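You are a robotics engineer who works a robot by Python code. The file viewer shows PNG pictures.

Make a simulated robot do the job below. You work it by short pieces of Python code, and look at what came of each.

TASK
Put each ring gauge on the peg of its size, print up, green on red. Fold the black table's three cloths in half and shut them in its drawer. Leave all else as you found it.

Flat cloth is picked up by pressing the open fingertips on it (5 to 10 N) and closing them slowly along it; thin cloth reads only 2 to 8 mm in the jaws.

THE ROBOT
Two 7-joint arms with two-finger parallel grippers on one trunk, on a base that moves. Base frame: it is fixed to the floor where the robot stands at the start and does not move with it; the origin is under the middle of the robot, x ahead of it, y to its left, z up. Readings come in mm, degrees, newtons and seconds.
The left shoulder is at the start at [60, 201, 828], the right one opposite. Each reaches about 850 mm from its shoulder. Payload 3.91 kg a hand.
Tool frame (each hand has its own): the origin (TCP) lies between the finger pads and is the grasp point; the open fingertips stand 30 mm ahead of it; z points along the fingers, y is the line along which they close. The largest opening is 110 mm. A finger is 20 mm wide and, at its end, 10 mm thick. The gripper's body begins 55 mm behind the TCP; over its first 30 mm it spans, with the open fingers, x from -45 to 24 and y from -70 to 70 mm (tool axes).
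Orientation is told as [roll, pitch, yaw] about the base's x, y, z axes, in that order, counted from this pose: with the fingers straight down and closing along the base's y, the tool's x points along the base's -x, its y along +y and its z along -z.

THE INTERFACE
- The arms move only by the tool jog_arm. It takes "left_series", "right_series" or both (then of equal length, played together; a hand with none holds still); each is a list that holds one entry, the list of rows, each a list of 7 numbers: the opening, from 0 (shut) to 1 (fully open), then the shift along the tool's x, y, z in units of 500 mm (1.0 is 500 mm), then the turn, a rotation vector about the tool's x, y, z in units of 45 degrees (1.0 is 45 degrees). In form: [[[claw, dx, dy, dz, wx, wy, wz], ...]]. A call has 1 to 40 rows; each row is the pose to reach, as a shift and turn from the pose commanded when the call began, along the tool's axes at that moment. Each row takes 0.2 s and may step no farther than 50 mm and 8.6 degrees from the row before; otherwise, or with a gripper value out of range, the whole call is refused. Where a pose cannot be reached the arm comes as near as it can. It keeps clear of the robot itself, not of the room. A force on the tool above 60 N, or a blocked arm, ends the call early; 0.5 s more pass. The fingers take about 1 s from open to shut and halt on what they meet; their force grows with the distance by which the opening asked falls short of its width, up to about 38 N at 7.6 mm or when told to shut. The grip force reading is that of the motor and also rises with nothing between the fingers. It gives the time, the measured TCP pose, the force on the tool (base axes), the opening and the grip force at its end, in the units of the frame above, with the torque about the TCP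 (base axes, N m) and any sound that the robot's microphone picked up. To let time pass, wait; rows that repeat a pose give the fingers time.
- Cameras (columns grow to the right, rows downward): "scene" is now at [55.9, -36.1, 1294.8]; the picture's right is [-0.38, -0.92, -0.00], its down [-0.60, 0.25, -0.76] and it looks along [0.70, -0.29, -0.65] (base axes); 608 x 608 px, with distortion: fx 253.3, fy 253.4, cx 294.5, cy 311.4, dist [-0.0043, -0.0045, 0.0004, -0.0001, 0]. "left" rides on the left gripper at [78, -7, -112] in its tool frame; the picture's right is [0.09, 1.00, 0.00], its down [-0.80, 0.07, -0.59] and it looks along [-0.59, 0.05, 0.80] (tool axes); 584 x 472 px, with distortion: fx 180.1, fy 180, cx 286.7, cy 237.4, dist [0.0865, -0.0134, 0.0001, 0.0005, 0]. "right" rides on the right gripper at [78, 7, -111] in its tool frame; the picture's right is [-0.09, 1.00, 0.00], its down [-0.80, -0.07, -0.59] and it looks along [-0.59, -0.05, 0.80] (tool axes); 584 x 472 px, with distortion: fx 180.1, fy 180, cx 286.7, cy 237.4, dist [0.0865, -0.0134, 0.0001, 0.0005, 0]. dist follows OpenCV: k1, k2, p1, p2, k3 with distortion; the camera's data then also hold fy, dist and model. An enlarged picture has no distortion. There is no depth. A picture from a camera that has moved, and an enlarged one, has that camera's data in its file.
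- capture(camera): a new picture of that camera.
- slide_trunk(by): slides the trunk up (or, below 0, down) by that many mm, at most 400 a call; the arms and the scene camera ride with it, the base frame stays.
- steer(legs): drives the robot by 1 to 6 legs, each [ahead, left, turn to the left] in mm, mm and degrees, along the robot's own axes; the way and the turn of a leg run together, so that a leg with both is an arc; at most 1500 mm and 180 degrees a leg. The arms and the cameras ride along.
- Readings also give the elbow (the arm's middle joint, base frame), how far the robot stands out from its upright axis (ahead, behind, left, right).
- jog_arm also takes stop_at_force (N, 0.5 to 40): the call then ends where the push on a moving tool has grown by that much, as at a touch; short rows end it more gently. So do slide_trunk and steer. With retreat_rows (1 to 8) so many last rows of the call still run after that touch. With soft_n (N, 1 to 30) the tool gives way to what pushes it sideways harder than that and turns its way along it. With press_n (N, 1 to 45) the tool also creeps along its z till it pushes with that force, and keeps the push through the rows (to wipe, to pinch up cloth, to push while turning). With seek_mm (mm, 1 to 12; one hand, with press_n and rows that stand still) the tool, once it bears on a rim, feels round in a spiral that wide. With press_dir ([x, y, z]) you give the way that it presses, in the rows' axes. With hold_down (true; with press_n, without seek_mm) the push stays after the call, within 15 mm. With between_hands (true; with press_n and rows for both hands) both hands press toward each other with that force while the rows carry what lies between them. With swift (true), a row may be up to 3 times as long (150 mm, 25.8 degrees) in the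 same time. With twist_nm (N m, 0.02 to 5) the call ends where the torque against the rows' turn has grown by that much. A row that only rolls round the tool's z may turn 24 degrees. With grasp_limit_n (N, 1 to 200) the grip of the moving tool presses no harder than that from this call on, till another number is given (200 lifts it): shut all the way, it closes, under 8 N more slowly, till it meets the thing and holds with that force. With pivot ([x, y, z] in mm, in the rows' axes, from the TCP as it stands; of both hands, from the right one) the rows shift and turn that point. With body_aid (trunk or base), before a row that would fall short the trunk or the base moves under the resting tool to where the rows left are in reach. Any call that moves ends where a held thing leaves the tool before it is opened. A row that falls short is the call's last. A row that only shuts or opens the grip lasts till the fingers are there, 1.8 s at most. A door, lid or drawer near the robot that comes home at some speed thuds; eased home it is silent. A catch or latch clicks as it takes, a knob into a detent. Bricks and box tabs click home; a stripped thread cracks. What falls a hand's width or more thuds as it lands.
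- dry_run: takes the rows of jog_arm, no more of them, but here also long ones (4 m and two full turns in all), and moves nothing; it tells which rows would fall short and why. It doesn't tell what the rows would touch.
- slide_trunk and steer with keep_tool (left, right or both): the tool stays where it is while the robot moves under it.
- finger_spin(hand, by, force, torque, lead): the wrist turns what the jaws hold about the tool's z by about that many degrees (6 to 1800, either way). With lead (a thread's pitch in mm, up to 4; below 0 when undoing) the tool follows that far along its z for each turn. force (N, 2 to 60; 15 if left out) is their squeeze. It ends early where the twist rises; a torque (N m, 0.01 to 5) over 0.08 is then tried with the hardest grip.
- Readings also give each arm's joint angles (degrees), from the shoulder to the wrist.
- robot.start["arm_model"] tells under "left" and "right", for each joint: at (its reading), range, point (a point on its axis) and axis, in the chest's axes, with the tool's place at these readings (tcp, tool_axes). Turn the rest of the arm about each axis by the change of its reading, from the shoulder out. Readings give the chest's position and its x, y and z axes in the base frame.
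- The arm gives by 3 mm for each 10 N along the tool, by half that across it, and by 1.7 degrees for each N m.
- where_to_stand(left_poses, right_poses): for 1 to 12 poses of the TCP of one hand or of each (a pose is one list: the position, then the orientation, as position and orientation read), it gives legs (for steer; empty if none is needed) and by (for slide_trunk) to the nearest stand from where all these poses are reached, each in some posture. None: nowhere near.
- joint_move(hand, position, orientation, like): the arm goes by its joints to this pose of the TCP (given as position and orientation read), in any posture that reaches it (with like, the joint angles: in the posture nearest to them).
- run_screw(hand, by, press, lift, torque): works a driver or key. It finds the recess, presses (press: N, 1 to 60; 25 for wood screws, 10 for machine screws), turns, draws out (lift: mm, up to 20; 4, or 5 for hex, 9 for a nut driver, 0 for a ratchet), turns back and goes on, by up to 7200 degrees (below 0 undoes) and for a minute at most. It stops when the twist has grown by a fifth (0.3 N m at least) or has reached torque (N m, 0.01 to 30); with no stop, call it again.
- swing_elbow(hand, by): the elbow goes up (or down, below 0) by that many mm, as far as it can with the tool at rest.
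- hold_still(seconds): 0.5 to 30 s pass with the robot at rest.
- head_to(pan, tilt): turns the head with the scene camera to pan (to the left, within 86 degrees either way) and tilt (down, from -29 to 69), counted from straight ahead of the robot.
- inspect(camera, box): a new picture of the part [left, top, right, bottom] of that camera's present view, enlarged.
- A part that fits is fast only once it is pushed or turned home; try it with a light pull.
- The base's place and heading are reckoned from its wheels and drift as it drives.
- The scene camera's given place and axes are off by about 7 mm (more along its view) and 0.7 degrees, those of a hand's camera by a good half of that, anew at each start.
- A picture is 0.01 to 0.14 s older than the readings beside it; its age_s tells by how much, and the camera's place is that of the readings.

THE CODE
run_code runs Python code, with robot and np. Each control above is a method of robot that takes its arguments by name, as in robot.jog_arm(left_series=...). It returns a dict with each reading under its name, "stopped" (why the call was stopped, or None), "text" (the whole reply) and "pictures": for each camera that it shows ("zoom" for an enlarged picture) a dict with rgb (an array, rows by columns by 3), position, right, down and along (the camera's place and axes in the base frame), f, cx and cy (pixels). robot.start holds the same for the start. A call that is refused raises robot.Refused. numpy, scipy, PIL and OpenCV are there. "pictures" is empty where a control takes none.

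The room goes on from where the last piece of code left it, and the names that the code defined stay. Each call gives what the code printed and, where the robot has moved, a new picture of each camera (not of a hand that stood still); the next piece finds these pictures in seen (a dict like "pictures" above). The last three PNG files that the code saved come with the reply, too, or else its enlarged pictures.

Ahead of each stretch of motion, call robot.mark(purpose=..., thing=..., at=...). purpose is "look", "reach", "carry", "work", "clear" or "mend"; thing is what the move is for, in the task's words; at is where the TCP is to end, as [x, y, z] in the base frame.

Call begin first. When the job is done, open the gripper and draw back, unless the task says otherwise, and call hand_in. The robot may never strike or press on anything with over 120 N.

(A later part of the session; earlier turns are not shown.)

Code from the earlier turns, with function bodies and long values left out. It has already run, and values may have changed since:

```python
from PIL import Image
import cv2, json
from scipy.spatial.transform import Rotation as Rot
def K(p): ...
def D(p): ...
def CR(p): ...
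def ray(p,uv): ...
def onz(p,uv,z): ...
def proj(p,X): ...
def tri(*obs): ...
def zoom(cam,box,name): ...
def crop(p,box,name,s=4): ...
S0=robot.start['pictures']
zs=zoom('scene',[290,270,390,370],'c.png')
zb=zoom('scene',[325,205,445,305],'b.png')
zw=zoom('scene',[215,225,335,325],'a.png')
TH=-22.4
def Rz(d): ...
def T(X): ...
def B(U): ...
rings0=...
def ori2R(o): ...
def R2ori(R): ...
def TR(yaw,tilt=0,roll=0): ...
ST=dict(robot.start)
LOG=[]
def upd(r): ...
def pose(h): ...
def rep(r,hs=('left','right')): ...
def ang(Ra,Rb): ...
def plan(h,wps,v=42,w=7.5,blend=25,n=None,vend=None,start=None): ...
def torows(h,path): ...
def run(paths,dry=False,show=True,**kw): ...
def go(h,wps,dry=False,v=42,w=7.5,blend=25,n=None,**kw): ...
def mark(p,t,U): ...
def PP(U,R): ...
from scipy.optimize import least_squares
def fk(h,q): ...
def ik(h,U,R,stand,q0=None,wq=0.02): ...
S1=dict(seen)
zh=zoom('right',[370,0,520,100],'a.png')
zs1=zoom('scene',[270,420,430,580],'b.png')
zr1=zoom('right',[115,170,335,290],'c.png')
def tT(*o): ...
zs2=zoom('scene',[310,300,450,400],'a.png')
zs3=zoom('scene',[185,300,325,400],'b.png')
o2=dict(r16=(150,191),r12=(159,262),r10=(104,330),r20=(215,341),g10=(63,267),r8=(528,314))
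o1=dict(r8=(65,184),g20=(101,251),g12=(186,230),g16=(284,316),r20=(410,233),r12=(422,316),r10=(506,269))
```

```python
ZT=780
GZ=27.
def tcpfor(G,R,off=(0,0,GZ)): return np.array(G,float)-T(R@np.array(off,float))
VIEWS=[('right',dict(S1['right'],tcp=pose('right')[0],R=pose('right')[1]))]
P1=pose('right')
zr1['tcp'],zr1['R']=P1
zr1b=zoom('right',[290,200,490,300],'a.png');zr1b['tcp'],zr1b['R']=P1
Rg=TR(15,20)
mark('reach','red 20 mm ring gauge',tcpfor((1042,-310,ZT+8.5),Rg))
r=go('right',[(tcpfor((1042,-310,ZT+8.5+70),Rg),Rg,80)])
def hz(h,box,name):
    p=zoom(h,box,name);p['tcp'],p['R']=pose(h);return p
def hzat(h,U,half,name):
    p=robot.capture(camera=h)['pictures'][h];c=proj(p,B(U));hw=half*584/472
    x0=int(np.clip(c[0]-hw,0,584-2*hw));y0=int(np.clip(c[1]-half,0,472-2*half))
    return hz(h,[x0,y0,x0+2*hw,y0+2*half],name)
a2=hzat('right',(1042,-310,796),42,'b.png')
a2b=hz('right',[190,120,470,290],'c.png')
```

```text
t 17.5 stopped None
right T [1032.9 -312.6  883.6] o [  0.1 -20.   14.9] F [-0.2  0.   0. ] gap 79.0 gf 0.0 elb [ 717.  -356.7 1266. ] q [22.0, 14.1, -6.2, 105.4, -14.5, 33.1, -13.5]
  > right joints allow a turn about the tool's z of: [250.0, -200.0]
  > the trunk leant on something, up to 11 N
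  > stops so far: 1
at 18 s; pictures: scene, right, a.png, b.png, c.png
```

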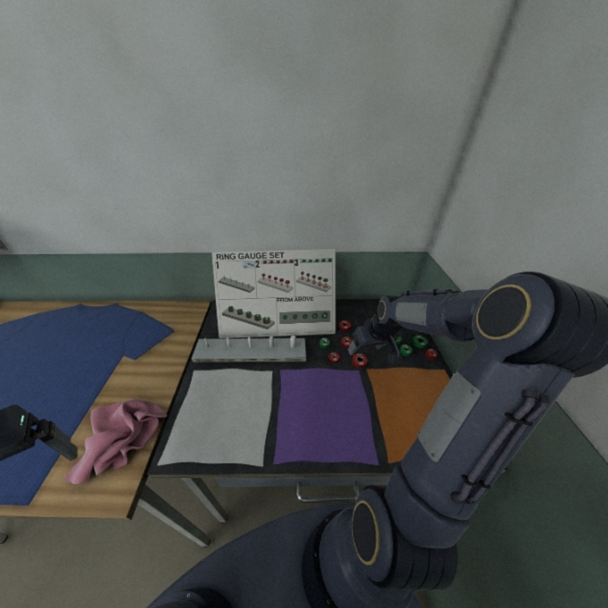

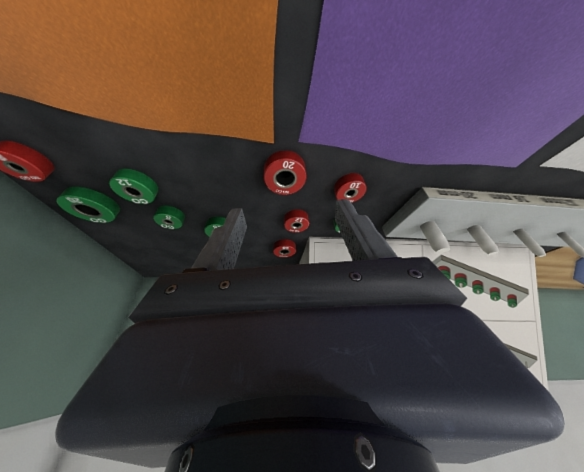

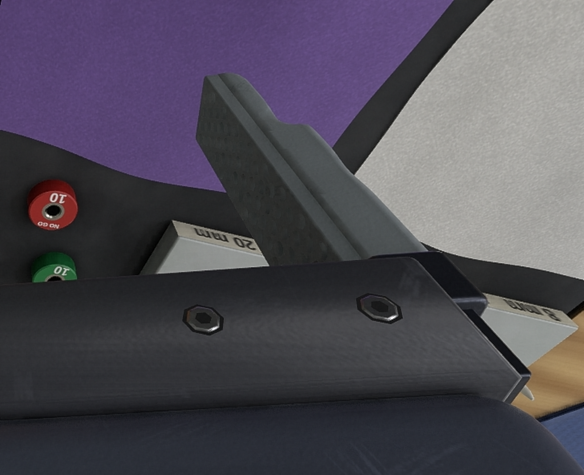

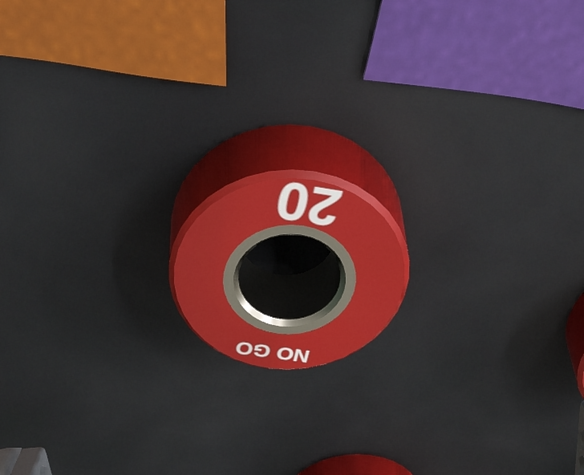

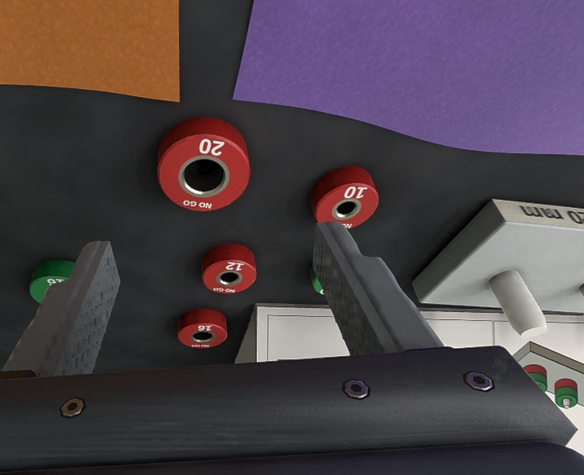

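```python
print(LOG[-1]['text'])
print('r20',tT((zr1,(410,233)),(a2,(289.5,278))))
print('r10',tT((zr1b,(53,211)),(a2b,(347,209))))
print('r12',tT((zr1,(422,316)),(a2b,(230,277))))
print('orange corner',tT((zr1,(400,187)),(a2,(226,86))),'purple',tT((zr1,(433,190)),(a2,(364,79))))
print('stand corner',tT((zr1b,(173,221)),(a2b,(493,199))))
a2c=hz('right',[400,185,584,285],'a.png')
a2d=hz('right',[0,125,200,245],'b.png')
s2=zoom('scene',[315,310,445,380],'c.png')
```

```text
time_s: 17.5
left_position: [720.8, 40.7, 1030.9]
left_orientation: [0.2, 0.0, 9.8]
left_contact_force: [-0.1, 0.0, 0.0]
left_moment: [0.01, -0.02, 0.0]
left_finger_gap: 110.0
left_grip_force: 0.1
left_joint angles: [-20.8, -7.2, -18.7, 106.0, -22.8, 82.3, 15.4]
left_elbow: [412.0, 71.0, 1278.0]
right_position: [835.8, -682.6, 883.6]
right_orientation: [0.1, -20.0, -7.5]
right_contact_force: [-0.2, 0.1, 0.0]
right_moment: [-0.02, -0.02, 0.0]
right_finger_gap: 79.0
right_grip_force: 0.0
right_joint angles: [22.0, 14.1, -6.2, 105.4, -14.5, 33.1, -13.5]
right_elbow: [527.0, -603.0, 1266.0]
right joints allow a turn about the tool's z of: [250.0, -200.0]
the trunk leant on something, up to 11 N
trunk travel left (down, up): [-412.0, 178.0]
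robot x, y, heading: [389.8, -261.8, 0.0]
stands out: [470.0, 290.0, 400.0, 480.0]
chest position: [392.3, -260.1, 968.1]
chest axes: [[1.0, -0.001, -0.001], [0.001, 1.0, 0.0001], [0.001, -0.0001, 1.0]]
head pan, tilt: [-22.5, 40.2]
stops so far: 1
r20 (array([1051.9, -309.3,  796.2]), array([0.2, 0.2]))
r10 (array([1061.9, -226.1,  796.2]), array([0.1, 0.1]))
r12 (array([1133.7, -276.9,  794.9]), array([0.1, 0.1]))
orange corner (array([ 992. , -328.6,  839. ]), array([0.2, 0.2])) purple (array([1023.5, -299.7,  772.7]), array([0.2, 0.2]))
stand corner (array([1054.5, -129.9,  780. ]), array([0.1, 0.1]))
at 18 s; pictures: a.png, b.png, c.png
```

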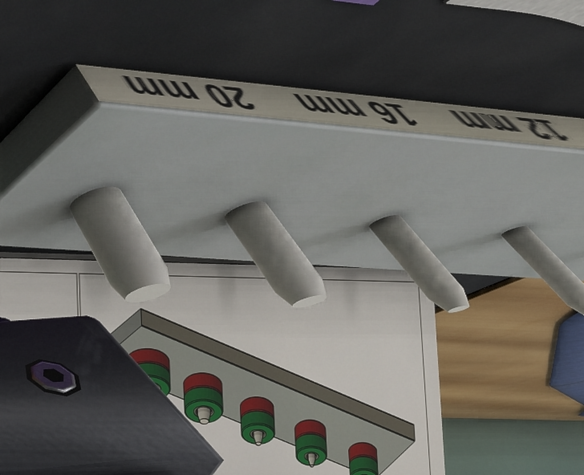

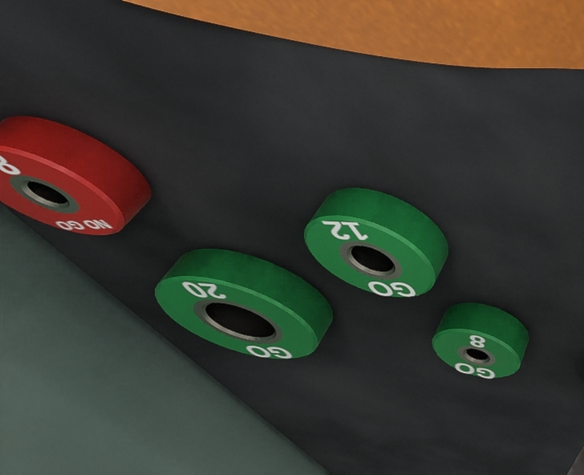

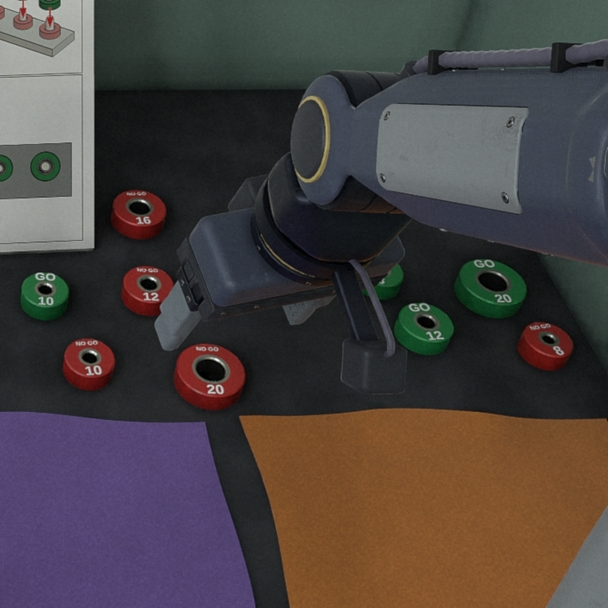

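```python
from scipy.ndimage import map_coordinates, gaussian_filter
def chroma(p,col):
    a=p['rgb'].astype(float);s=a.sum(2)+40
    c=(a[...,0]-a[...,1]) if col=='r' else (a[...,1]-a[...,0])
    return gaussian_filter(c/s,0.7)
def circfit(xy):
    c=xy.mean(0);f=lambda x:np.hypot(*(xy-x[:2]).T)-x[2]
    s=least_squares(f,[c[0],c[1],np.hypot(*(xy-c).T).mean()],loss='cauchy',f_scale=0.12)
    return s.x,np.abs(f(s.x))
def ringfit(p,U,col,size,z=None,rr=None):
    """fit the outer edge of the steel insert on the ring's top face; returns table centre, radius, inlier share, pixel points"""
    C=chroma(p,col);c=np.array(U,float).copy()
    if z is not None:c[2]=z
    for it in range(3):
        rs=np.arange(size*0.25 if it else 0.5,size/2+9,0.1);pts=[]
        prof=[]
        an=np.radians(np.arange(0,360,4))
        for a in an:
            X=c+np.outer(rs,[np.cos(a),np.sin(a),0]);uv=proj(p,X@Rz(TH).T)
            prof.append(map_coordinates(C,[uv[:,1],uv[:,0]],order=1,cval=0))
        prof=np.array(prof);lev=np.percentile(prof.max(1),60)*0.5
        for a,pr in zip(an,prof):
            k=np.nonzero(pr>lev)[0]
            if len(k) and k[0]>0:
                k=k[0];rad=rs[k-1]+0.1*(lev-pr[k-1])/(pr[k]-pr[k-1]);pts.append(c[:2]+rad*np.array([np.cos(a),np.sin(a)]))
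        pts=np.array(pts);x,e=circfit(pts);c[:2]=x[:2]
    return c,x[2],float((e<0.3).sum()/90),proj(p,B(c))
def draw(p,items,name):
    im=p['rgb'].copy()
    for c,rad in items:
        a=np.linspace(0,2*np.pi,48,endpoint=False);uv=proj(p,(np.array(c)+rad*np.c_[np.cos(a),np.sin(a),0*a])@Rz(TH).T)
        for q in uv: cv2.circle(im,(int(round(q[0]*16)),int(round(q[1]*16))),12,(255,255,0),-1,cv2.LINE_AA,4)
    Image.fromarray(im).save(name)
np.set_printoptions(precision=2)
print(ringfit(a2,(1052,-309,796),'r',20),ringfit(zr1,(1052,-309,796),'r',20))
mark('mend','trunk clear of the drawer handle',T(ST['right_position']))
r=upd(robot.steer(legs=[[-14,6,0]],keep_tool='right'));rep(r);print(T(ST['chest position']),ST['robot x, y, heading'])
a3=hzat('right',(1052,-309,796),42,'b.png')
f=ringfit(a3,(1052,-309,796),'r',20);print(f)
draw(a3,[(f[0],f[1]),(f[0],26.5),(f[0]-[0,0,16],26.5)],'b.png')
```

```text
(array([1053.09, -309.41,  796.  ]), np.float64(13.014151998755302), 1.0, array([289.11, 282.02])) (array([1052.8 , -309.53,  796.  ]), np.float64(13.060089300587997), 0.8888888888888888, array([409.13, 233.83]))
t 18.4 stopped None
left T [ 634.52  312.69 1030.9 ] o [ 0.2 -0.1 32.2] F [-0.24 -0.21  0.  ] gap 110.0 gf 0.1 elb [ 337.7   222.47 1278.  ] q [-20.8, -7.2, -18.7, 106.0, -22.8, 82.3, 15.4]
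right T [1032.4  -312.03  883.6 ] o [  0.2 -20.   14.9] F [-0.35  0.07  0.2 ] gap 79.0 gf 0.0 elb [ 713.1  -355.05 1261.  ] q [22.1, 16.3, -5.9, 102.1, -14.0, 34.2, -13.9]
  > the trunk leant on something, up to 18 N
  > stops so far: 1
[445.56 -90.65 968.  ] [378.7, -254.5, -0.1]
(array([1053.38, -309.18,  796.  ]), np.float64(13.019175614032516), 1.0, array([297.94, 240.62]))
at 18 s; pictures: scene, left, b.png
```

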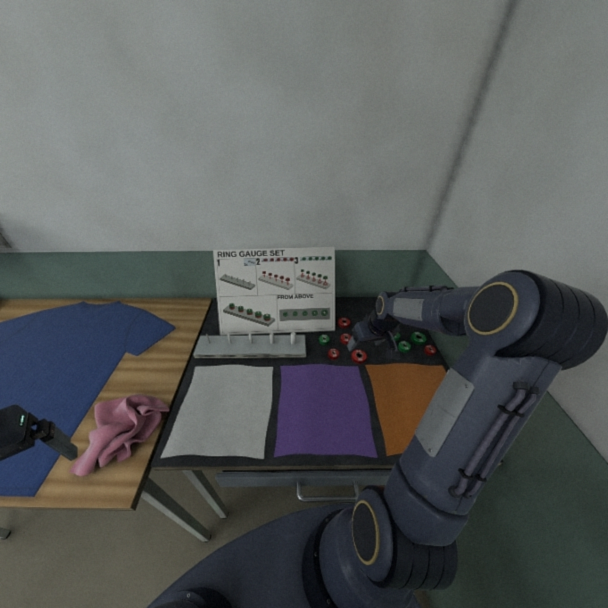

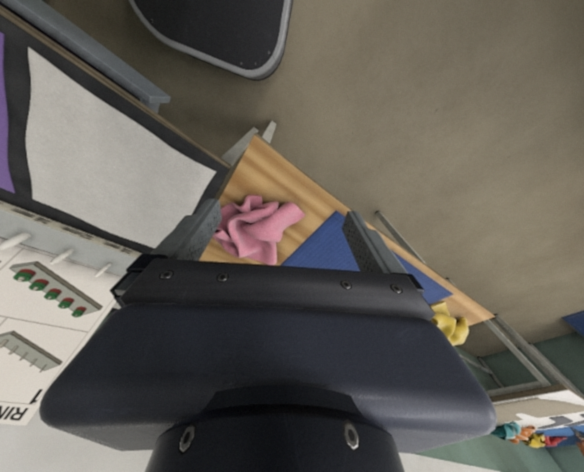

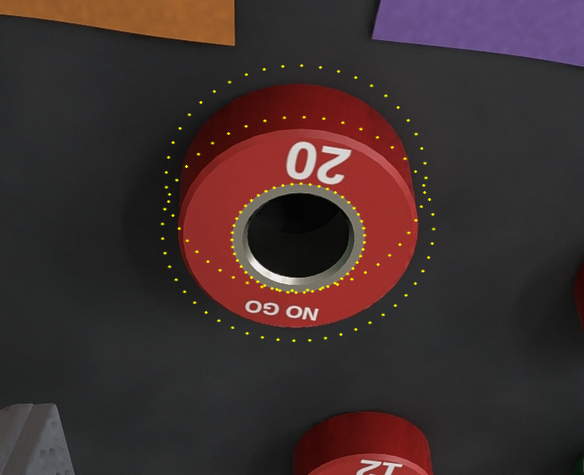

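```python
fa=hz('right',[205,190,265,240],'a.png');fb=hz('right',[315,183,375,233],'b.png')
def tray(p,uv):
    o,d=ray(p,uv);return p['R'].T@(o-p['tcp']),p['R'].T@d
def ony(p,uv,y):
    o,d=tray(p,uv);return o+d*(y-o[1])/d[1]
print(tray(fa,(0,0))[0])
print(ony(zr1b,(205,77),55),ony(zr1b,(196,138),55),ony(zr1,(277,181),-55),ony(zr1,(294,232),-55))
```

```text
[  78.21    5.67 -111.24]
[17.59 55.   18.37] [ 0.26 55.   18.37] [  9.75 -55.    33.25] [-10.21 -55.    33.45]
at 18 s; pictures: a.png, b.png
```

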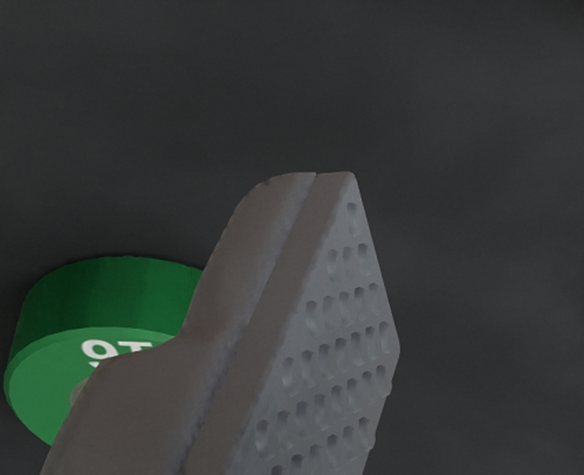

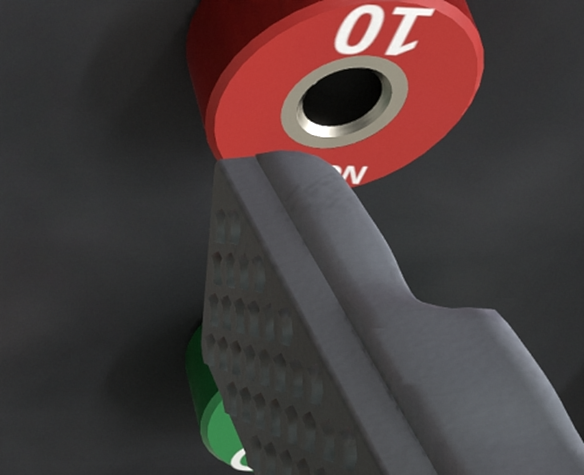

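```python
print(ony(fa,(354,174),-39.5),ony(fa,(400,352),-39.5),ony(fb,(217,159),39.5),ony(fb,(203,358),39.5))
for p in (zr1,zr1b,a2,a3,fa): print(tray(p,(0,0))[0], p['f'],p['cx'],p['cy'],p['R'].T@p['along'])
CAL=dict(right=np.zeros(6),left=np.zeros(6))
def cor(p,x):
    q=dict(p);R=p['R'];dR=R@Rot.from_rotvec(np.radians(x[3:6])).as_matrix()@R.T
    q['position']=np.array(p['position'])+R@x[:3]
    for k in('right','down','along'): q[k]=dR@np.array(p[k])
    return q
# finger observations: (pic, uv, sx, y)
FO=[(zr1b,(205,77),1,55),(zr1b,(196,138),-1,55),(zr1,(277,181),1,-55),(zr1,(294,232),-1,-55),(fa,(354,174),1,-39.5),(fa,(400,352),-1,-39.5),(fb,(217,159),1,39.5),(fb,(203,358),-1,39.5)]
OBS=[]  # (name, pic, uv)
def addring(n,p,U,z=796,quiet=False):
    f=ringfit(p,U,n[0],int(n[1:]),z)
    if not quiet: print(n,f)
    if f[2]>0.5: OBS.append((n,p,f[3]))
    return f
RG=dict(r20=(1053,-309),r10=(1062,-226),r12=(1134,-277))
addring('r20',zr1,(1053,-309,796));addring('r20',a2,(1053,-309,796))
addring('r10',zr1,(1062,-226,796));addring('r10',fb,(1062,-226,796))
addring('r12',zr1,(1134,-277,796));addring('r12',a2b,(1134,-277,796))
for n,uv1,uv2 in [('r8',(65,184),(46,192)),('g20',(101,251),(240,320)),('g12',(186,230),(372,259))]:
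    U=T(onz(a2d,uv2,796));addring(n,a2d,U);addring(n,zr1,T(onz(zr1,uv1,796)))
addring('g8',a2d,T(onz(a2d,(477,354),796)));addring('g16',zr1,T(onz(zr1,(284,316),796)));addring('r16',a2b,T(onz(a2b,(202,337),796)))
```

```text
[  8.75 -39.5   29.51] [-10.55 -39.5   29.34] [13.16 39.5  22.3 ] [-5.8 39.5 21.5]
[  80.98    7.74 -111.55] 501.1 450.5 257.4 [-0.59 -0.05  0.8 ]
[  80.98    7.74 -111.55] 568.7 -10.3 198.4 [-0.59 -0.05  0.8 ]
[  78.09    5.59 -111.31] 1029.5 298.8 613.5 [-0.59 -0.05  0.8 ]
[  78.21    5.67 -111.24] 1028.7 310.0 569.4 [-0.59 -0.05  0.8 ]
[  78.21    5.67 -111.24] 1722.6 779.8 450.2 [-0.59 -0.05  0.8 ]
r20 (array([1052.8 , -309.53,  796.  ]), np.float64(13.06008939432844), 0.8888888888888888, array([409.13, 233.83]))
r20 (array([1053.09, -309.41,  796.  ]), np.float64(13.014151931624614), 1.0, array([289.11, 282.02]))
r10 (array([1061.99, -226.28,  796.  ]), np.float64(8.018264279867907), 0.8222222222222222, array([505.95, 268.59]))
r10 (array([1062.62, -226.09,  796.  ]), np.float64(7.974019157358442), 1.0, array([343.51, 102.8 ]))
r12 (array([1133.53, -277.68,  796.  ]), np.float64(9.011515223520048), 0.8222222222222222, array([421.05, 316.6 ]))
r12 (array([1133.59, -277.99,  796.  ]), np.float64(8.952482296891453), 0.8222222222222222, array([228.78, 278.03]))
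r8 (array([1085.49, -558.26,  796.  ]), np.float64(7.147405644249293), 0.9333333333333333, array([ 44.54, 194.43]))
r8 (array([1085.2 , -556.94,  796.  ]), np.float64(7.068274549126594), 0.8888888888888888, array([ 63.6 , 183.51]))
g20 (array([1142.08, -538.88,  796.  ]), np.float64(13.088779872792745), 0.9333333333333333, array([238.97, 322.04]))
g20 (array([1141.47, -537.57,  796.  ]), np.float64(13.07365631401179), 0.7222222222222222, array([100.2 , 250.92]))
g12 (array([1100.31, -474.77,  796.  ]), np.float64(9.088321696430715), 0.9666666666666667, array([370.77, 260.68]))
g12 (array([1100.02, -474.04,  796.  ]), np.float64(9.214437038484826), 0.5222222222222223, array([184.76, 229.12]))
g8 (array([1151.86, -457.12,  796.  ]), np.float64(7.0762815750919), 0.7888888888888889, array([476.16, 355.67]))
g16 (array([1169.31, -392.78,  796.  ]), np.float64(11.204100440918864), 0.6777777777777778, array([282.6 , 316.26]))
r16 (array([1217.64, -282.4 ,  796.  ]), np.float64(10.864621948190665), 0.7111111111111111, array([202.11, 336.67]))
at 18 s; pictures: none, as the robot has not moved
```

```python
c=robot.capture(camera='right');print(c.keys(),c['text'])
MOUNT={}
for h in('left','right'):
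    p=S0[h];R=ori2R(robot.start[h+'_orientation']);t=np.array(robot.start[h+'_position'])
    MOUNT[h]=(R.T@(p['position']-t),R.T@CR(p));print(h,MOUNT[h][0])
for r_ in LOG:
    for h in('left','right'):
        if h in r_['pictures']:
            p=r_['pictures'][h];R=ori2R(r_[h+'_orientation']);print(h,R.T@(p['position']-np.array(r_[h+'_position'])),ang(R.T@CR(p),MOUNT[h][1]))
def settool(p,h):
    R=CR(p)@MOUNT[h][1].T;p['R']=R;p['tcp']=np.array(p['position'])-R@MOUNT[h][0];p['hand']=h;return p
p=settool(c['pictures']['right'],'right');print(p['tcp'],R2ori(p['R']),ST['right_position'],ST['right_orientation'])
for p in (zr1,zr1b,a2,a2b,a2c,a2d,a3,fa,fb): settool(p,'right');print(T(p['tcp']),R2ori(p['R']))
print(ony(zr1b,(205,77),55),ony(zr1b,(196,138),55),ony(zr1,(277,181),-55),ony(zr1,(294,232),-55))
print(ony(fa,(354,174),-39.5),ony(fa,(400,352),-39.5),ony(fb,(217,159),39.5),ony(fb,(203,358),39.5))
```

```text
dict_keys(['stopped', 'text', 'taken', 'pictures']) taken
left [  77.5    -7.41 -111.61]
right [  78.29    5.53 -111.25]
[ 835.71 -681.84  883.65] [  0.2  -20.02  -7.54] [835.6, -681.9, 883.6] [0.2, -20.0, -7.5]
[ 913.34 -318.66 1005.43] [0.1  0.15 0.05]
[ 913.34 -318.66 1005.43] [0.1  0.15 0.05]
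[1032.92 -312.43  883.64] [  0.16 -19.96  -7.52]
[1032.92 -312.43  883.64] [  0.16 -19.96  -7.52]
[1032.92 -312.43  883.64] [  0.16 -19.96  -7.52]
[1032.92 -312.43  883.64] [  0.16 -19.96  -7.52]
[1032.48 -311.93  883.65] [  0.2  -20.02  -7.54]
[1032.48 -311.93  883.65] [  0.2  -20.02  -7.54]
[1032.48 -311.93  883.65] [  0.2  -20.02  -7.54]
[11.92 55.   24.53] [-6.17 55.   24.48] [  9.33 -55.    28.5 ] [ -9.98 -55.    28.72]
[  8.94 -39.5   29.3 ] [-10.35 -39.5   29.19] [13.16 39.5  22.59] [-5.81 39.5  21.74]
at 18 s; pictures: none, as the robot has not moved
```

```python
PT={}   # name -> (table xyz); names starting with r/g share one height
def ba(obs=None,show=True,extra=None):
    global ZR
    obs=OBS if obs is None else obs
    names=sorted(set(o[0] for o in obs));isr=lambda n:n[0] in 'rg'
    x0=list(CAL['right'])+[796.,9.5,0.,842.]
    for n in names:
        o=[q for q in obs if q[0]==n][0];x0+=list(T(onz(o[1],o[2],796 if isr(n) else 842))[:2])
    def f(x,parts=False):
        res=[];pr=[]
        for n,p,uv in obs:
            i=names.index(n);X=B((x[10+2*i],x[11+2*i],x[6] if isr(n) else x[9]))
            o,d=ray(cor(p,x[:6]),uv);e=(X-o)-d*((X-o)@d);s=0.25+np.linalg.norm(X-o)*0.001
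            res+=list(e/s);pr.append((n,round(float(np.linalg.norm(e)),2)))
        for p,uv,sx,y in FO:
            X=p['tcp']+p['R']@np.array([sx*x[7],y+np.sign(y)*x[8],29.7])
            o,d=ray(cor(p,x[:6]),uv);e=(X-o)-d*((X-o)@d);res+=list(e/0.5);pr.append(('f',round(float(np.linalg.norm(e)),2)))
        res+=list(x[:3]/2.5)+list(x[3:6]/0.3)+[x[8]/0.6,(x[9]-842)/20]
        if extra: res+=list(extra(x,names))
        return pr if parts else np.array(res)
    s=least_squares(f,x0,loss='soft_l1',f_scale=2);x=s.x;CAL['right']=x[:6].copy();ZR=x[6]
    for i,n in enumerate(names): PT[n]=np.array([x[10+2*i],x[11+2*i],x[6] if isr(n) else x[9]])
    if show:
        print('cal',x[:10],'sd',np.sqrt(np.diag(np.linalg.inv(s.jac.T@s.jac)))[:10]);print(f(x,True));print({n:PT[n] for n in names})
ba()
```

```text
cal [  0.23  -0.9    1.67  -0.1   -0.18   0.17 795.52   9.67   0.56 842.  ] sd [ 0.56  0.49  1.42  0.18  0.19  0.12  1.43  0.22  0.43 20.  ]
[('r20', 0.17), ('r20', 0.09), ('r10', 0.25), ('r10', 0.15), ('r12', 0.12), ('r12', 0.08), ('r8', 0.04), ('r8', 0.06), ('g20', 0.03), ('g20', 0.03), ('g12', 0.04), ('g12', 0.06), ('g8', 0.0), ('g16', 0.0), ('r16', 0.0), ('f', 0.05), ('f', 0.61), ('f', 0.2), ('f', 0.13), ('f', 0.23), ('f', 0.12), ('f', 0.36), ('f', 0.55)]
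{'g12': array([1099.66, -474.4 ,  795.52]), 'g16': array([1169.37, -393.72,  795.52]), 'g20': array([1140.75, -537.9 ,  795.52]), 'g8': array([1151.09, -457.08,  795.52]), 'r10': array([1063.22, -227.03,  795.52]), 'r12': array([1134.14, -278.79,  795.52]), 'r16': array([1218.16, -283.39,  795.52]), 'r20': array([1053.43, -310.12,  795.52]), 'r8': array([1084.44, -556.84,  795.52])}
at 18 s; pictures: none, as the robot has not moved
```

```python
def hz(h,box,name=None):
    r=robot.inspect(camera=h,box=[int(v) for v in box]);p=settool(r['pictures']['zoom'],h)
    if name: Image.fromarray(p['rgb']).save(name)
    return p
def cap(h):
    p=robot.capture(camera=h)['pictures'][h]
    if h!='scene':
        settool(p,h);ST[h+'_position']=list(p['tcp']);ST[h+'_orientation']=list(R2ori(p['R']))
    return p
def hzat(h,U,half,name=None):
    p=cap(h);c=proj(cor(p,CAL[h]),B(U));hw=half*584/472
    x0=int(np.clip(c[0]-hw,0,584-2*hw));y0=int(np.clip(c[1]-half,0,472-2*half))
    return hz(h,[x0,y0,x0+2*hw,y0+2*half],name)
def cc(p): return cor(p,CAL[p['hand']])
def grip(h,mm,n=1,**kw):
    p,R=pose(h);return run({h:[(p,R,mm/110)]*n},**kw)
OBS=[o for o in OBS]
cap('right')
G=np.array([1053.4,-310.1,788.3])
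mark('reach','red 20 mm ring gauge',tcpfor(G,Rg))
r=go('right',[(tcpfor(G+[0,0,30],Rg),Rg,66),(tcpfor(G,Rg),Rg,64)],v=25,blend=10)
a4=hzat('right',PT['r20'],48,'a.png')
print(ringfit(cc(a4),PT['r20'],'r',20), T(a4['tcp']),tcpfor(G,Rg))
a4b=hz('right',[400,130,584,290],'b.png')
```

```text
t 19.8 stopped None
right T [1045.6  -313.61  813.1 ] o [  0.2 -20.   14.7] F [0.09 0.04 0.3 ] gap 65.0 gf 0.0 elb [ 762.87 -355.08 1232.  ] q [25.3, 25.9, -6.3, 102.1, -13.2, 24.0, -15.5]
  > right joints allow a turn about the tool's z of: [250.0, -190.0]
  > the trunk leant on something, up to 11 N
  > stops so far: 1
(array([1052.94, -309.64,  795.52]), np.float64(12.954574530333478), 1.0, array([301.27, 235.91])) [1045.63 -313.49  813.19] [1044.48 -312.49  813.67]
at 20 s; pictures: scene, right, a.png, b.png
```

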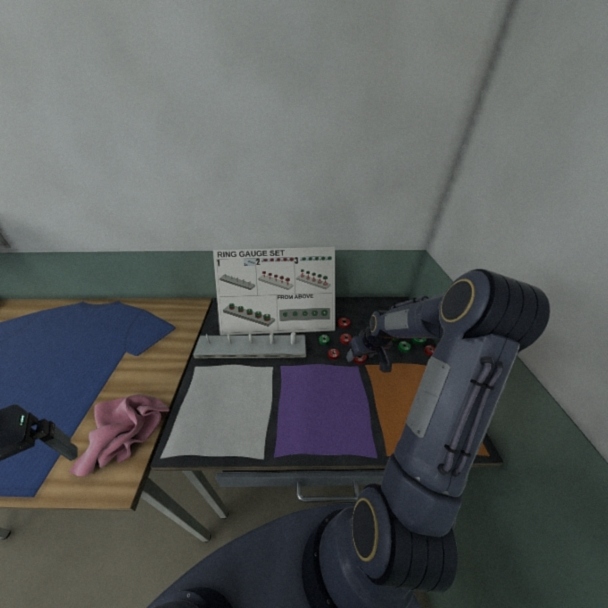

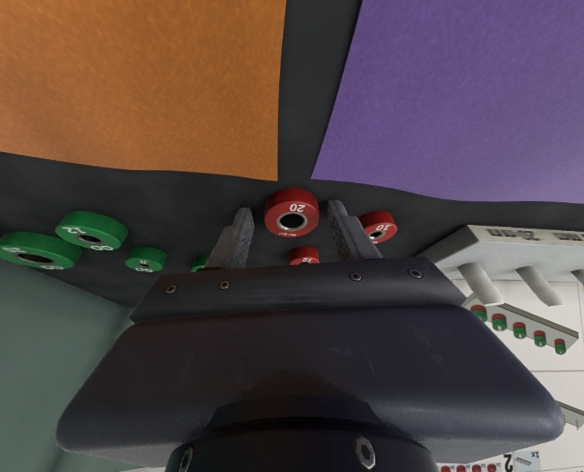

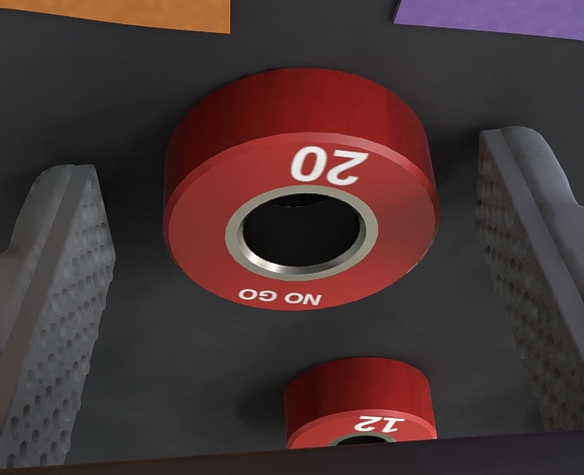

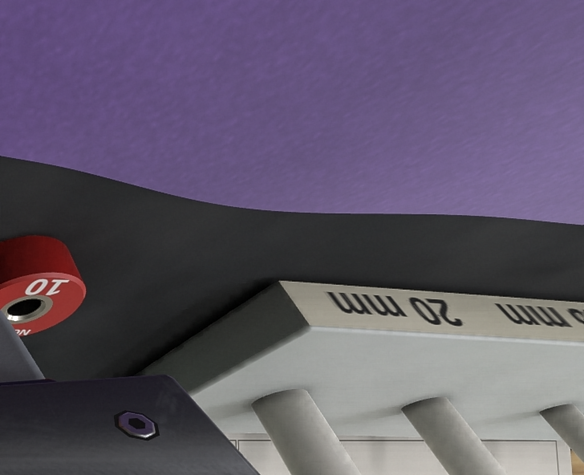

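```python
zs4=zoom('scene',[270,420,430,580],'a.png')
zl4=hz('left',[40,0,240,140],'b.png')
crop(S1['left'],(40,0,240,140),'c.png',3)
```

```text
at 20 s; pictures: a.png, b.png, c.png
```

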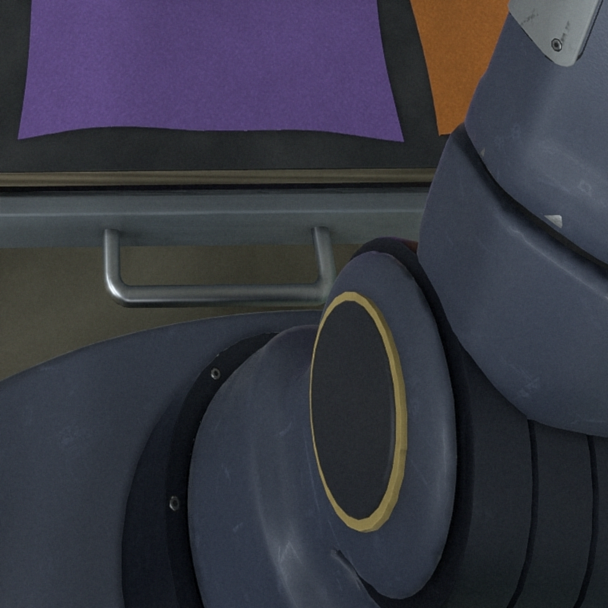

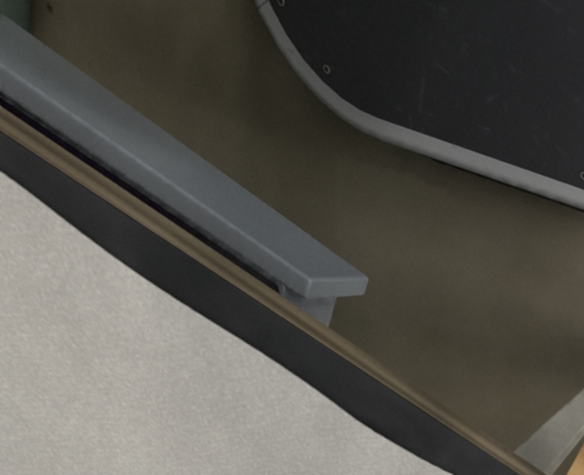

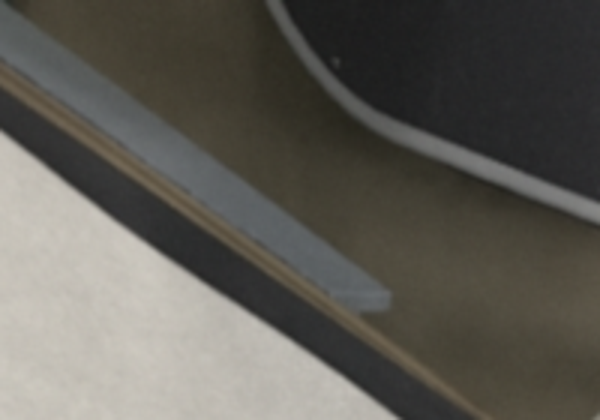

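```python
addring('r20',a4,PT['r20'],795.5);addring('r20',a3,PT['r20'],795.5)
r=grip('right',0,grasp_limit_n=25)
a5=hzat('right',PT['r20'],48,'a.png');print(ringfit(cc(a5),PT['r20'],'r',20))
mark('carry','red 20 mm ring gauge',T(ST['right_position'])+[0,0,100])
r=upd(robot.slide_trunk(by=100));rep(r,['right'])
r=upd(robot.hold_still(seconds=0.5));rep(r,['right'])
a6=hzat('right',PT['r20']+[0,0,100],48,'b.png');print(ringfit(cc(a6),PT['r20']+[0,0,100],'r',20))
zs4=zoom('scene',[270,420,430,580],'c.png')
```

```text
r20 (array([1053.69, -308.53,  795.5 ]), np.float64(13.109678631515555), 1.0, array([301.25, 235.89]))
r20 (array([1053.77, -309.1 ,  795.5 ]), np.float64(13.058358677193063), 1.0, array([297.94, 240.62]))
t 21.4 stopped None
right T [1045.17 -312.82  813.  ] o [  0.2 -19.9  14.8] F [-0.22  0.02  0.3 ] gap 45.2 gf 22.4 elb [ 762.87 -355.08 1233.  ] q [25.1, 25.9, -6.3, 102.2, -13.3, 24.0, -15.4]
  > right joints allow a turn about the tool's z of: [250.0, -190.0]
  > the trunk leant on something, up to 11 N
  > stops so far: 1
(array([1053.31, -310.34,  795.52]), np.float64(12.978259589489682), 1.0, array([296.33, 238.41]))
t 23.2 stopped None
right T [1045.12 -313.49  912.5 ] o [  0.2 -19.8  14.8] F [-0.04  0.09 -1.8 ] gap 45.2 gf 22.8 elb [ 762.87 -355.08 1332.  ] q [25.3, 25.8, -6.2, 102.3, -13.4, 24.2, -15.4]
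  > the trunk leant on something, up to 14 N
  > stops so far: 1
t 23.7 stopped None
right T [1045.23 -313.23  913.  ] o [  0.2 -19.8  14.9] F [-0.22  0.02 -2.  ] gap 45.2 gf 22.5 elb [ 762.87 -355.08 1333.  ] q [25.3, 25.8, -6.2, 102.2, -13.4, 24.2, -15.4]
  > stops so far: 1
(array([1053.4 , -310.84,  895.52]), np.float64(12.961175715529144), 0.7888888888888889, array([291.39, 238.49]))
at 24 s; pictures: scene, right, left, a.png, b.png, c.png
```

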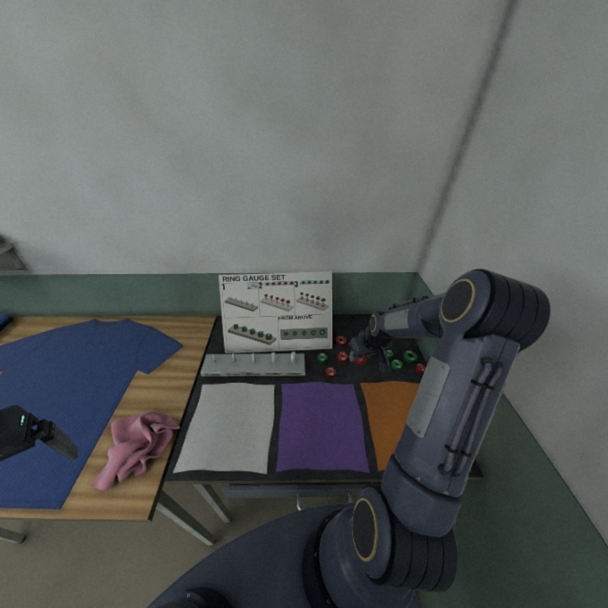

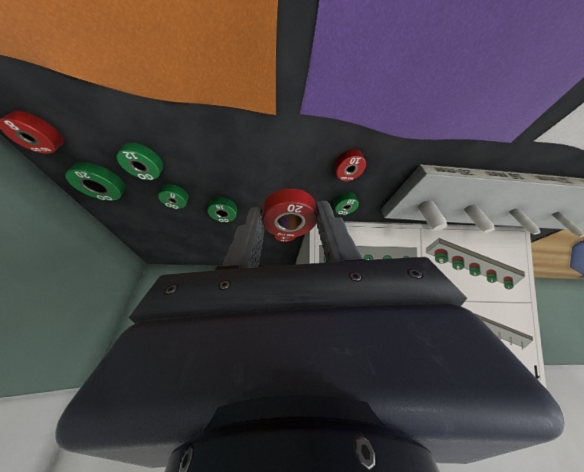

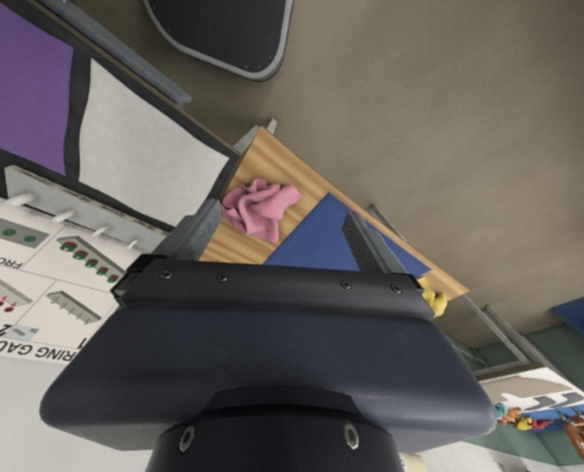

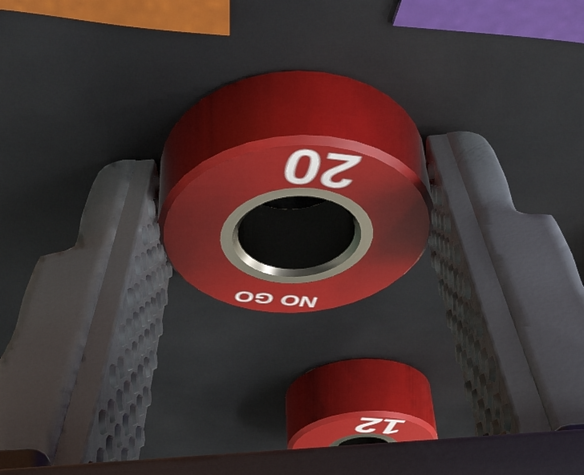

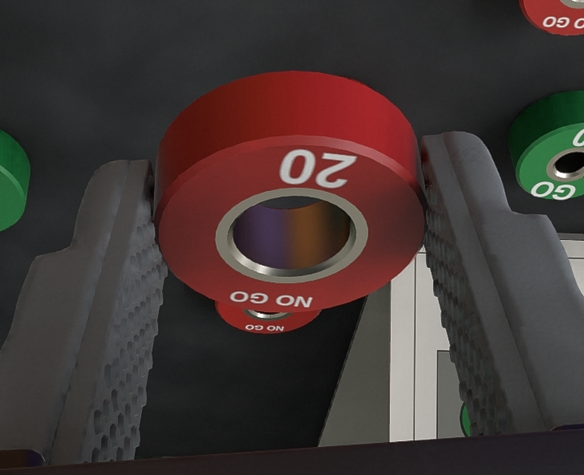

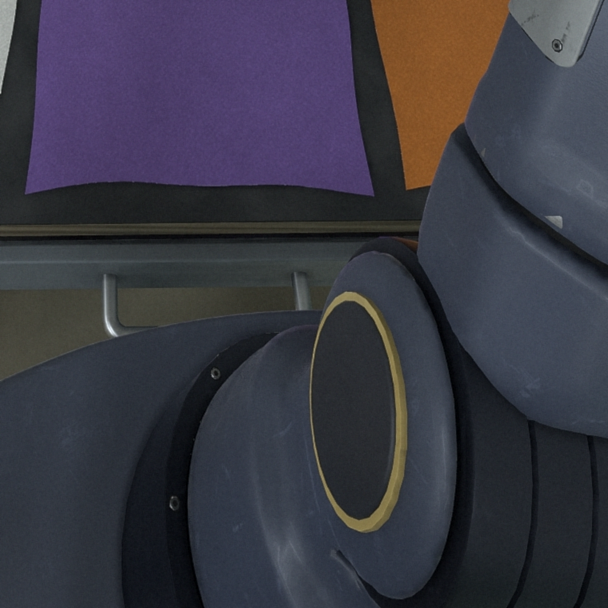

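```python
a6b=hz('right',[405,175,510,260],'a.png');a6c=hz('right',[480,175,584,260],'b.png')
a6d=hz('right',[310,130,400,230],'c.png')
```

```text
at 24 s; pictures: a.png, b.png, c.png
```

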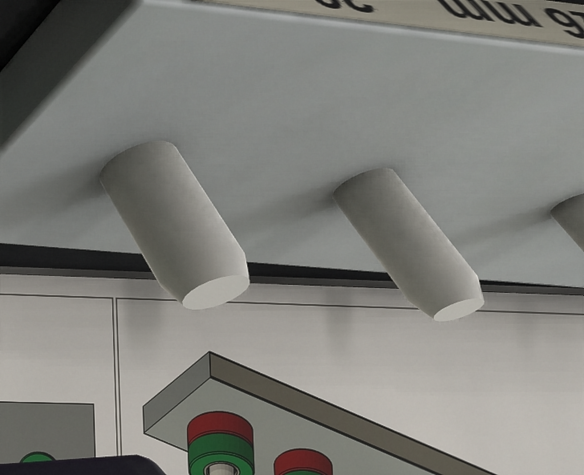

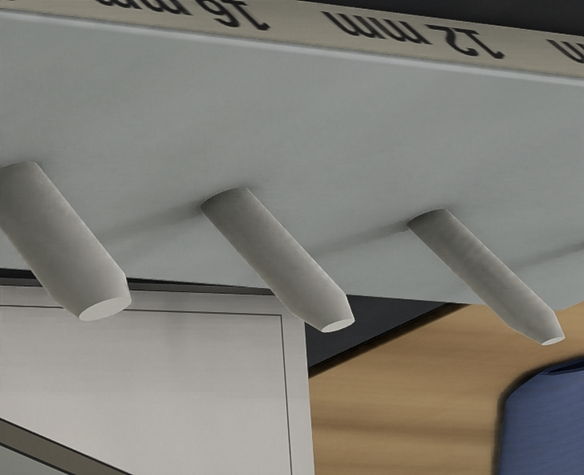

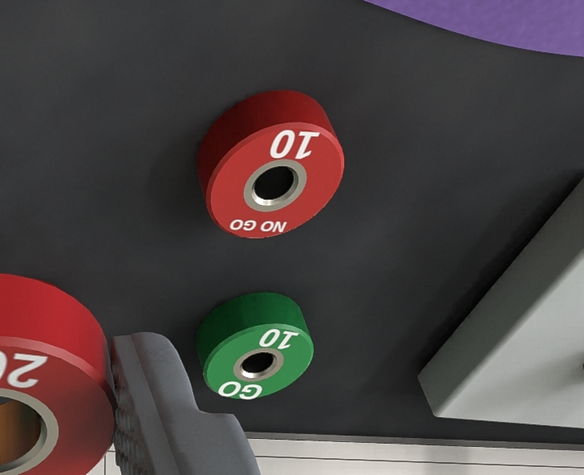

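```python
def tC(*o): return tT(*[(cc(p),uv) for p,uv in o])
print('p20',tC((a6b,(215.5,292.5)),(a2c,(147.5,293))))
print('p16',tC((a6b,(458,310.5)),(a2c,(308.5,301))))
print('p12',tC((a6c,(337.5,325.5)),(a2c,(458,309.5))))
for p,uv in [(a6b,(215.5,292.5)),(a6b,(458,310.5)),(a6c,(337.5,325.5)),(a6c,(553,341.5))]: print([T(onz(cc(p),uv,z)) for z in (838,842,846)])
for p,uv in [(a6b,(139,163)),(a6b,(365,183)),(a6c,(225,198)),(a6c,(428,216))]: print([T(onz(cc(p),uv,z)) for z in (798,800,802)])
print('stand top corner',tC((a2c,(98,102)),(a4b,(311,327))),'bottom',tC((a2c,(78,65)),(a4b,(280,282)),(zr1b,(173,221))))
addring('r10',a6d,PT['r10'],795.5);addring('g10',a6d,T(onz(a6d,(258,362),795.5)),795.5)
ba()
def inhand(p,n,guess=(0,0,GZ-8)):
    """ring top centre in tool axes, using the insert's known radius for depth and assuming it lies level"""
    q=cc(p);U=T(p['tcp']+p['R']@np.array(guess,float));size=int(n[1:]);f=ringfit(q,U,n[0],size)
    o=T(q['position']);k=(size/2+3)/f[1];U2=o+(f[0]-o)*k
    return p['R'].T@(B(f[0])-p['tcp']),p['R'].T@(B(U2)-p['tcp']),f[1],f[2]
g=a5['R'].T@(B(PT['r20'])-a5['tcp']);print(g,inhand(a5,'r20',g),inhand(a6,'r20',g))
```

```text
p20 (array([1104.38,  -88.84,  842.25]), array([0.01, 0.01]))
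p16 (array([1104.49,  -13.46,  840.82]), array([0.04, 0.04]))
p12 (array([1100.21,   53.61,  842.82]), array([0.04, 0.04]))
[array([1109.21,  -81.68,  838.  ]), array([1104.67,  -88.44,  842.  ]), array([1100.13,  -95.19,  846.  ])]
[array([1107.65,   -7.26,  838.  ]), array([1103.15,  -15.98,  842.  ]), array([1098.65,  -24.69,  846.  ])]
[array([1105.55,   66.5 ,  838.  ]), array([1101.1 ,   55.84,  842.  ]), array([1096.65,   45.18,  846.  ])]
[array([1103.96,  140.8 ,  838.  ]), array([1099.56,  128.18,  842.  ]), array([1095.16,  115.56,  846.  ])]
[array([1104.74,  -87.85,  798.  ]), array([1102.99,  -90.46,  800.  ]), array([1101.24,  -93.07,  802.  ])]
[array([1102.74,  -15.66,  798.  ]), array([1101.01,  -19.02,  800.  ]), array([1099.28,  -22.38,  802.  ])]
[array([1101.32,   56.76,  798.  ]), array([1099.61,   52.64,  800.  ]), array([1097.89,   48.53,  802.  ])]
[array([1099.37,  128.59,  798.  ]), array([1097.68,  123.73,  800.  ]), array([1095.98,  118.86,  802.  ])]
stand top corner (array([1053.01, -135.68,  801.22]), array([0.35, 0.35])) bottom (array([1054.74, -132.02,  781.41]), array([0.3 , 0.17, 0.14]))
r10 (array([1063.07, -226.02,  795.5 ]), np.float64(8.025428529446918), 0.9666666666666667, array([274.4 , 185.79]))
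g10 (array([1127.57, -199.72,  795.5 ]), np.float64(8.119175929734268), 0.9111111111111111, array([257.88, 364.74]))
cal [  0.48  -1.15   1.32  -0.21  -0.2    0.2  795.22   9.7    0.68 842.  ] sd [ 0.52  0.44  1.37  0.16  0.19  0.11  1.34  0.22  0.42 20.  ]
[('r20', 0.27), ('r20', 0.17), ('r10', 0.34), ('r10', 0.08), ('r12', 0.13), ('r12', 0.08), ('r8', 0.03), ('r8', 0.04), ('g20', 0.08), ('g20', 0.09), ('g12', 0.04), ('g12', 0.06), ('g8', 0.0), ('g16', 0.0), ('r16', 0.0), ('r20', 0.27), ('r20', 0.24), ('r10', 0.16), ('g10', 0.0), ('f', 0.04), ('f', 0.53), ('f', 0.15), ('f', 0.17), ('f', 0.19), ('f', 0.07), ('f', 0.31), ('f', 0.6)]
{'g10': array([1128.56, -200.16,  795.22]), 'g12': array([1099.6 , -474.46,  795.22]), 'g16': array([1169.51, -393.63,  795.22]), 'g20': array([1140.59, -537.9 ,  795.22]), 'g8': array([1151.18, -457.22,  795.22]), 'r10': array([1063.64, -226.51,  795.22]), 'r12': array([1134.56, -278.51,  795.22]), 'r16': array([1218.9 , -283.12,  795.22]), 'r20': array([1053.6 , -309.76,  795.22]), 'r8': array([1084.23, -556.82,  795.22])}
[-2.29  0.57 19.94] (array([-2.26,  0.03, 19.93]), array([-1.89,  0.05, 19.34]), np.float64(13.059763633088027), 1.0) (array([-2.27,  0.03, 19.93]), array([-1.93,  0.05, 19.38]), np.float64(13.055307373535658), 0.7888888888888889)
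at 24 s; pictures: none, as the robot has not moved
```

```python
PEG={20:np.array([1104.5,-88.4,842]),16:np.array([1103,-16,842.]),12:np.array([1101.2,56,842]),10:np.array([1099.6,128,842]),8:np.array([1098,200,842.])}
RH=15.5
g=inhand(a6,'r20',g)[0];g[1]=0
Rg=pose('right')[1]
mark('carry','red 20 mm ring gauge',tcpfor(PEG[20]+[0,0,-27],Rg,g))
cap('right')
r=go('right',[(tcpfor(PEG[20]+[0,0,RH+28],Rg,g),Rg,None)])
a7=hzat('right',PEG[20]+[0,0,12],55,'a.png')
a7b=hz('right',[325,130,465,240],'b.png');a7c=hz('right',[440,130,584,250],'c.png')
print(inhand(a7,'r20',g),proj(cc(a7),B(PEG[20])))
```

```text
t 26.0 stopped None
right T [1094.11  -89.63  904.4 ] o [  0.  -20.1  14.9] F [-0.15 -0.17 -1.6 ] gap 45.2 gf 22.9 elb [ 813.9  -208.59 1305.  ] q [-8.8, 44.9, -17.6, 87.2, -17.8, 28.6, 16.5]
  > right joints allow a turn about the tool's z of: [210.0, -220.0]
  > stops so far: 1
(array([-2.27,  0.01, 19.93]), array([-1.68,  0.04, 18.98]), np.float64(13.095726175287275), 1.0) [293.12 197.54]
at 26 s; pictures: scene, right, a.png, b.png, c.png
```

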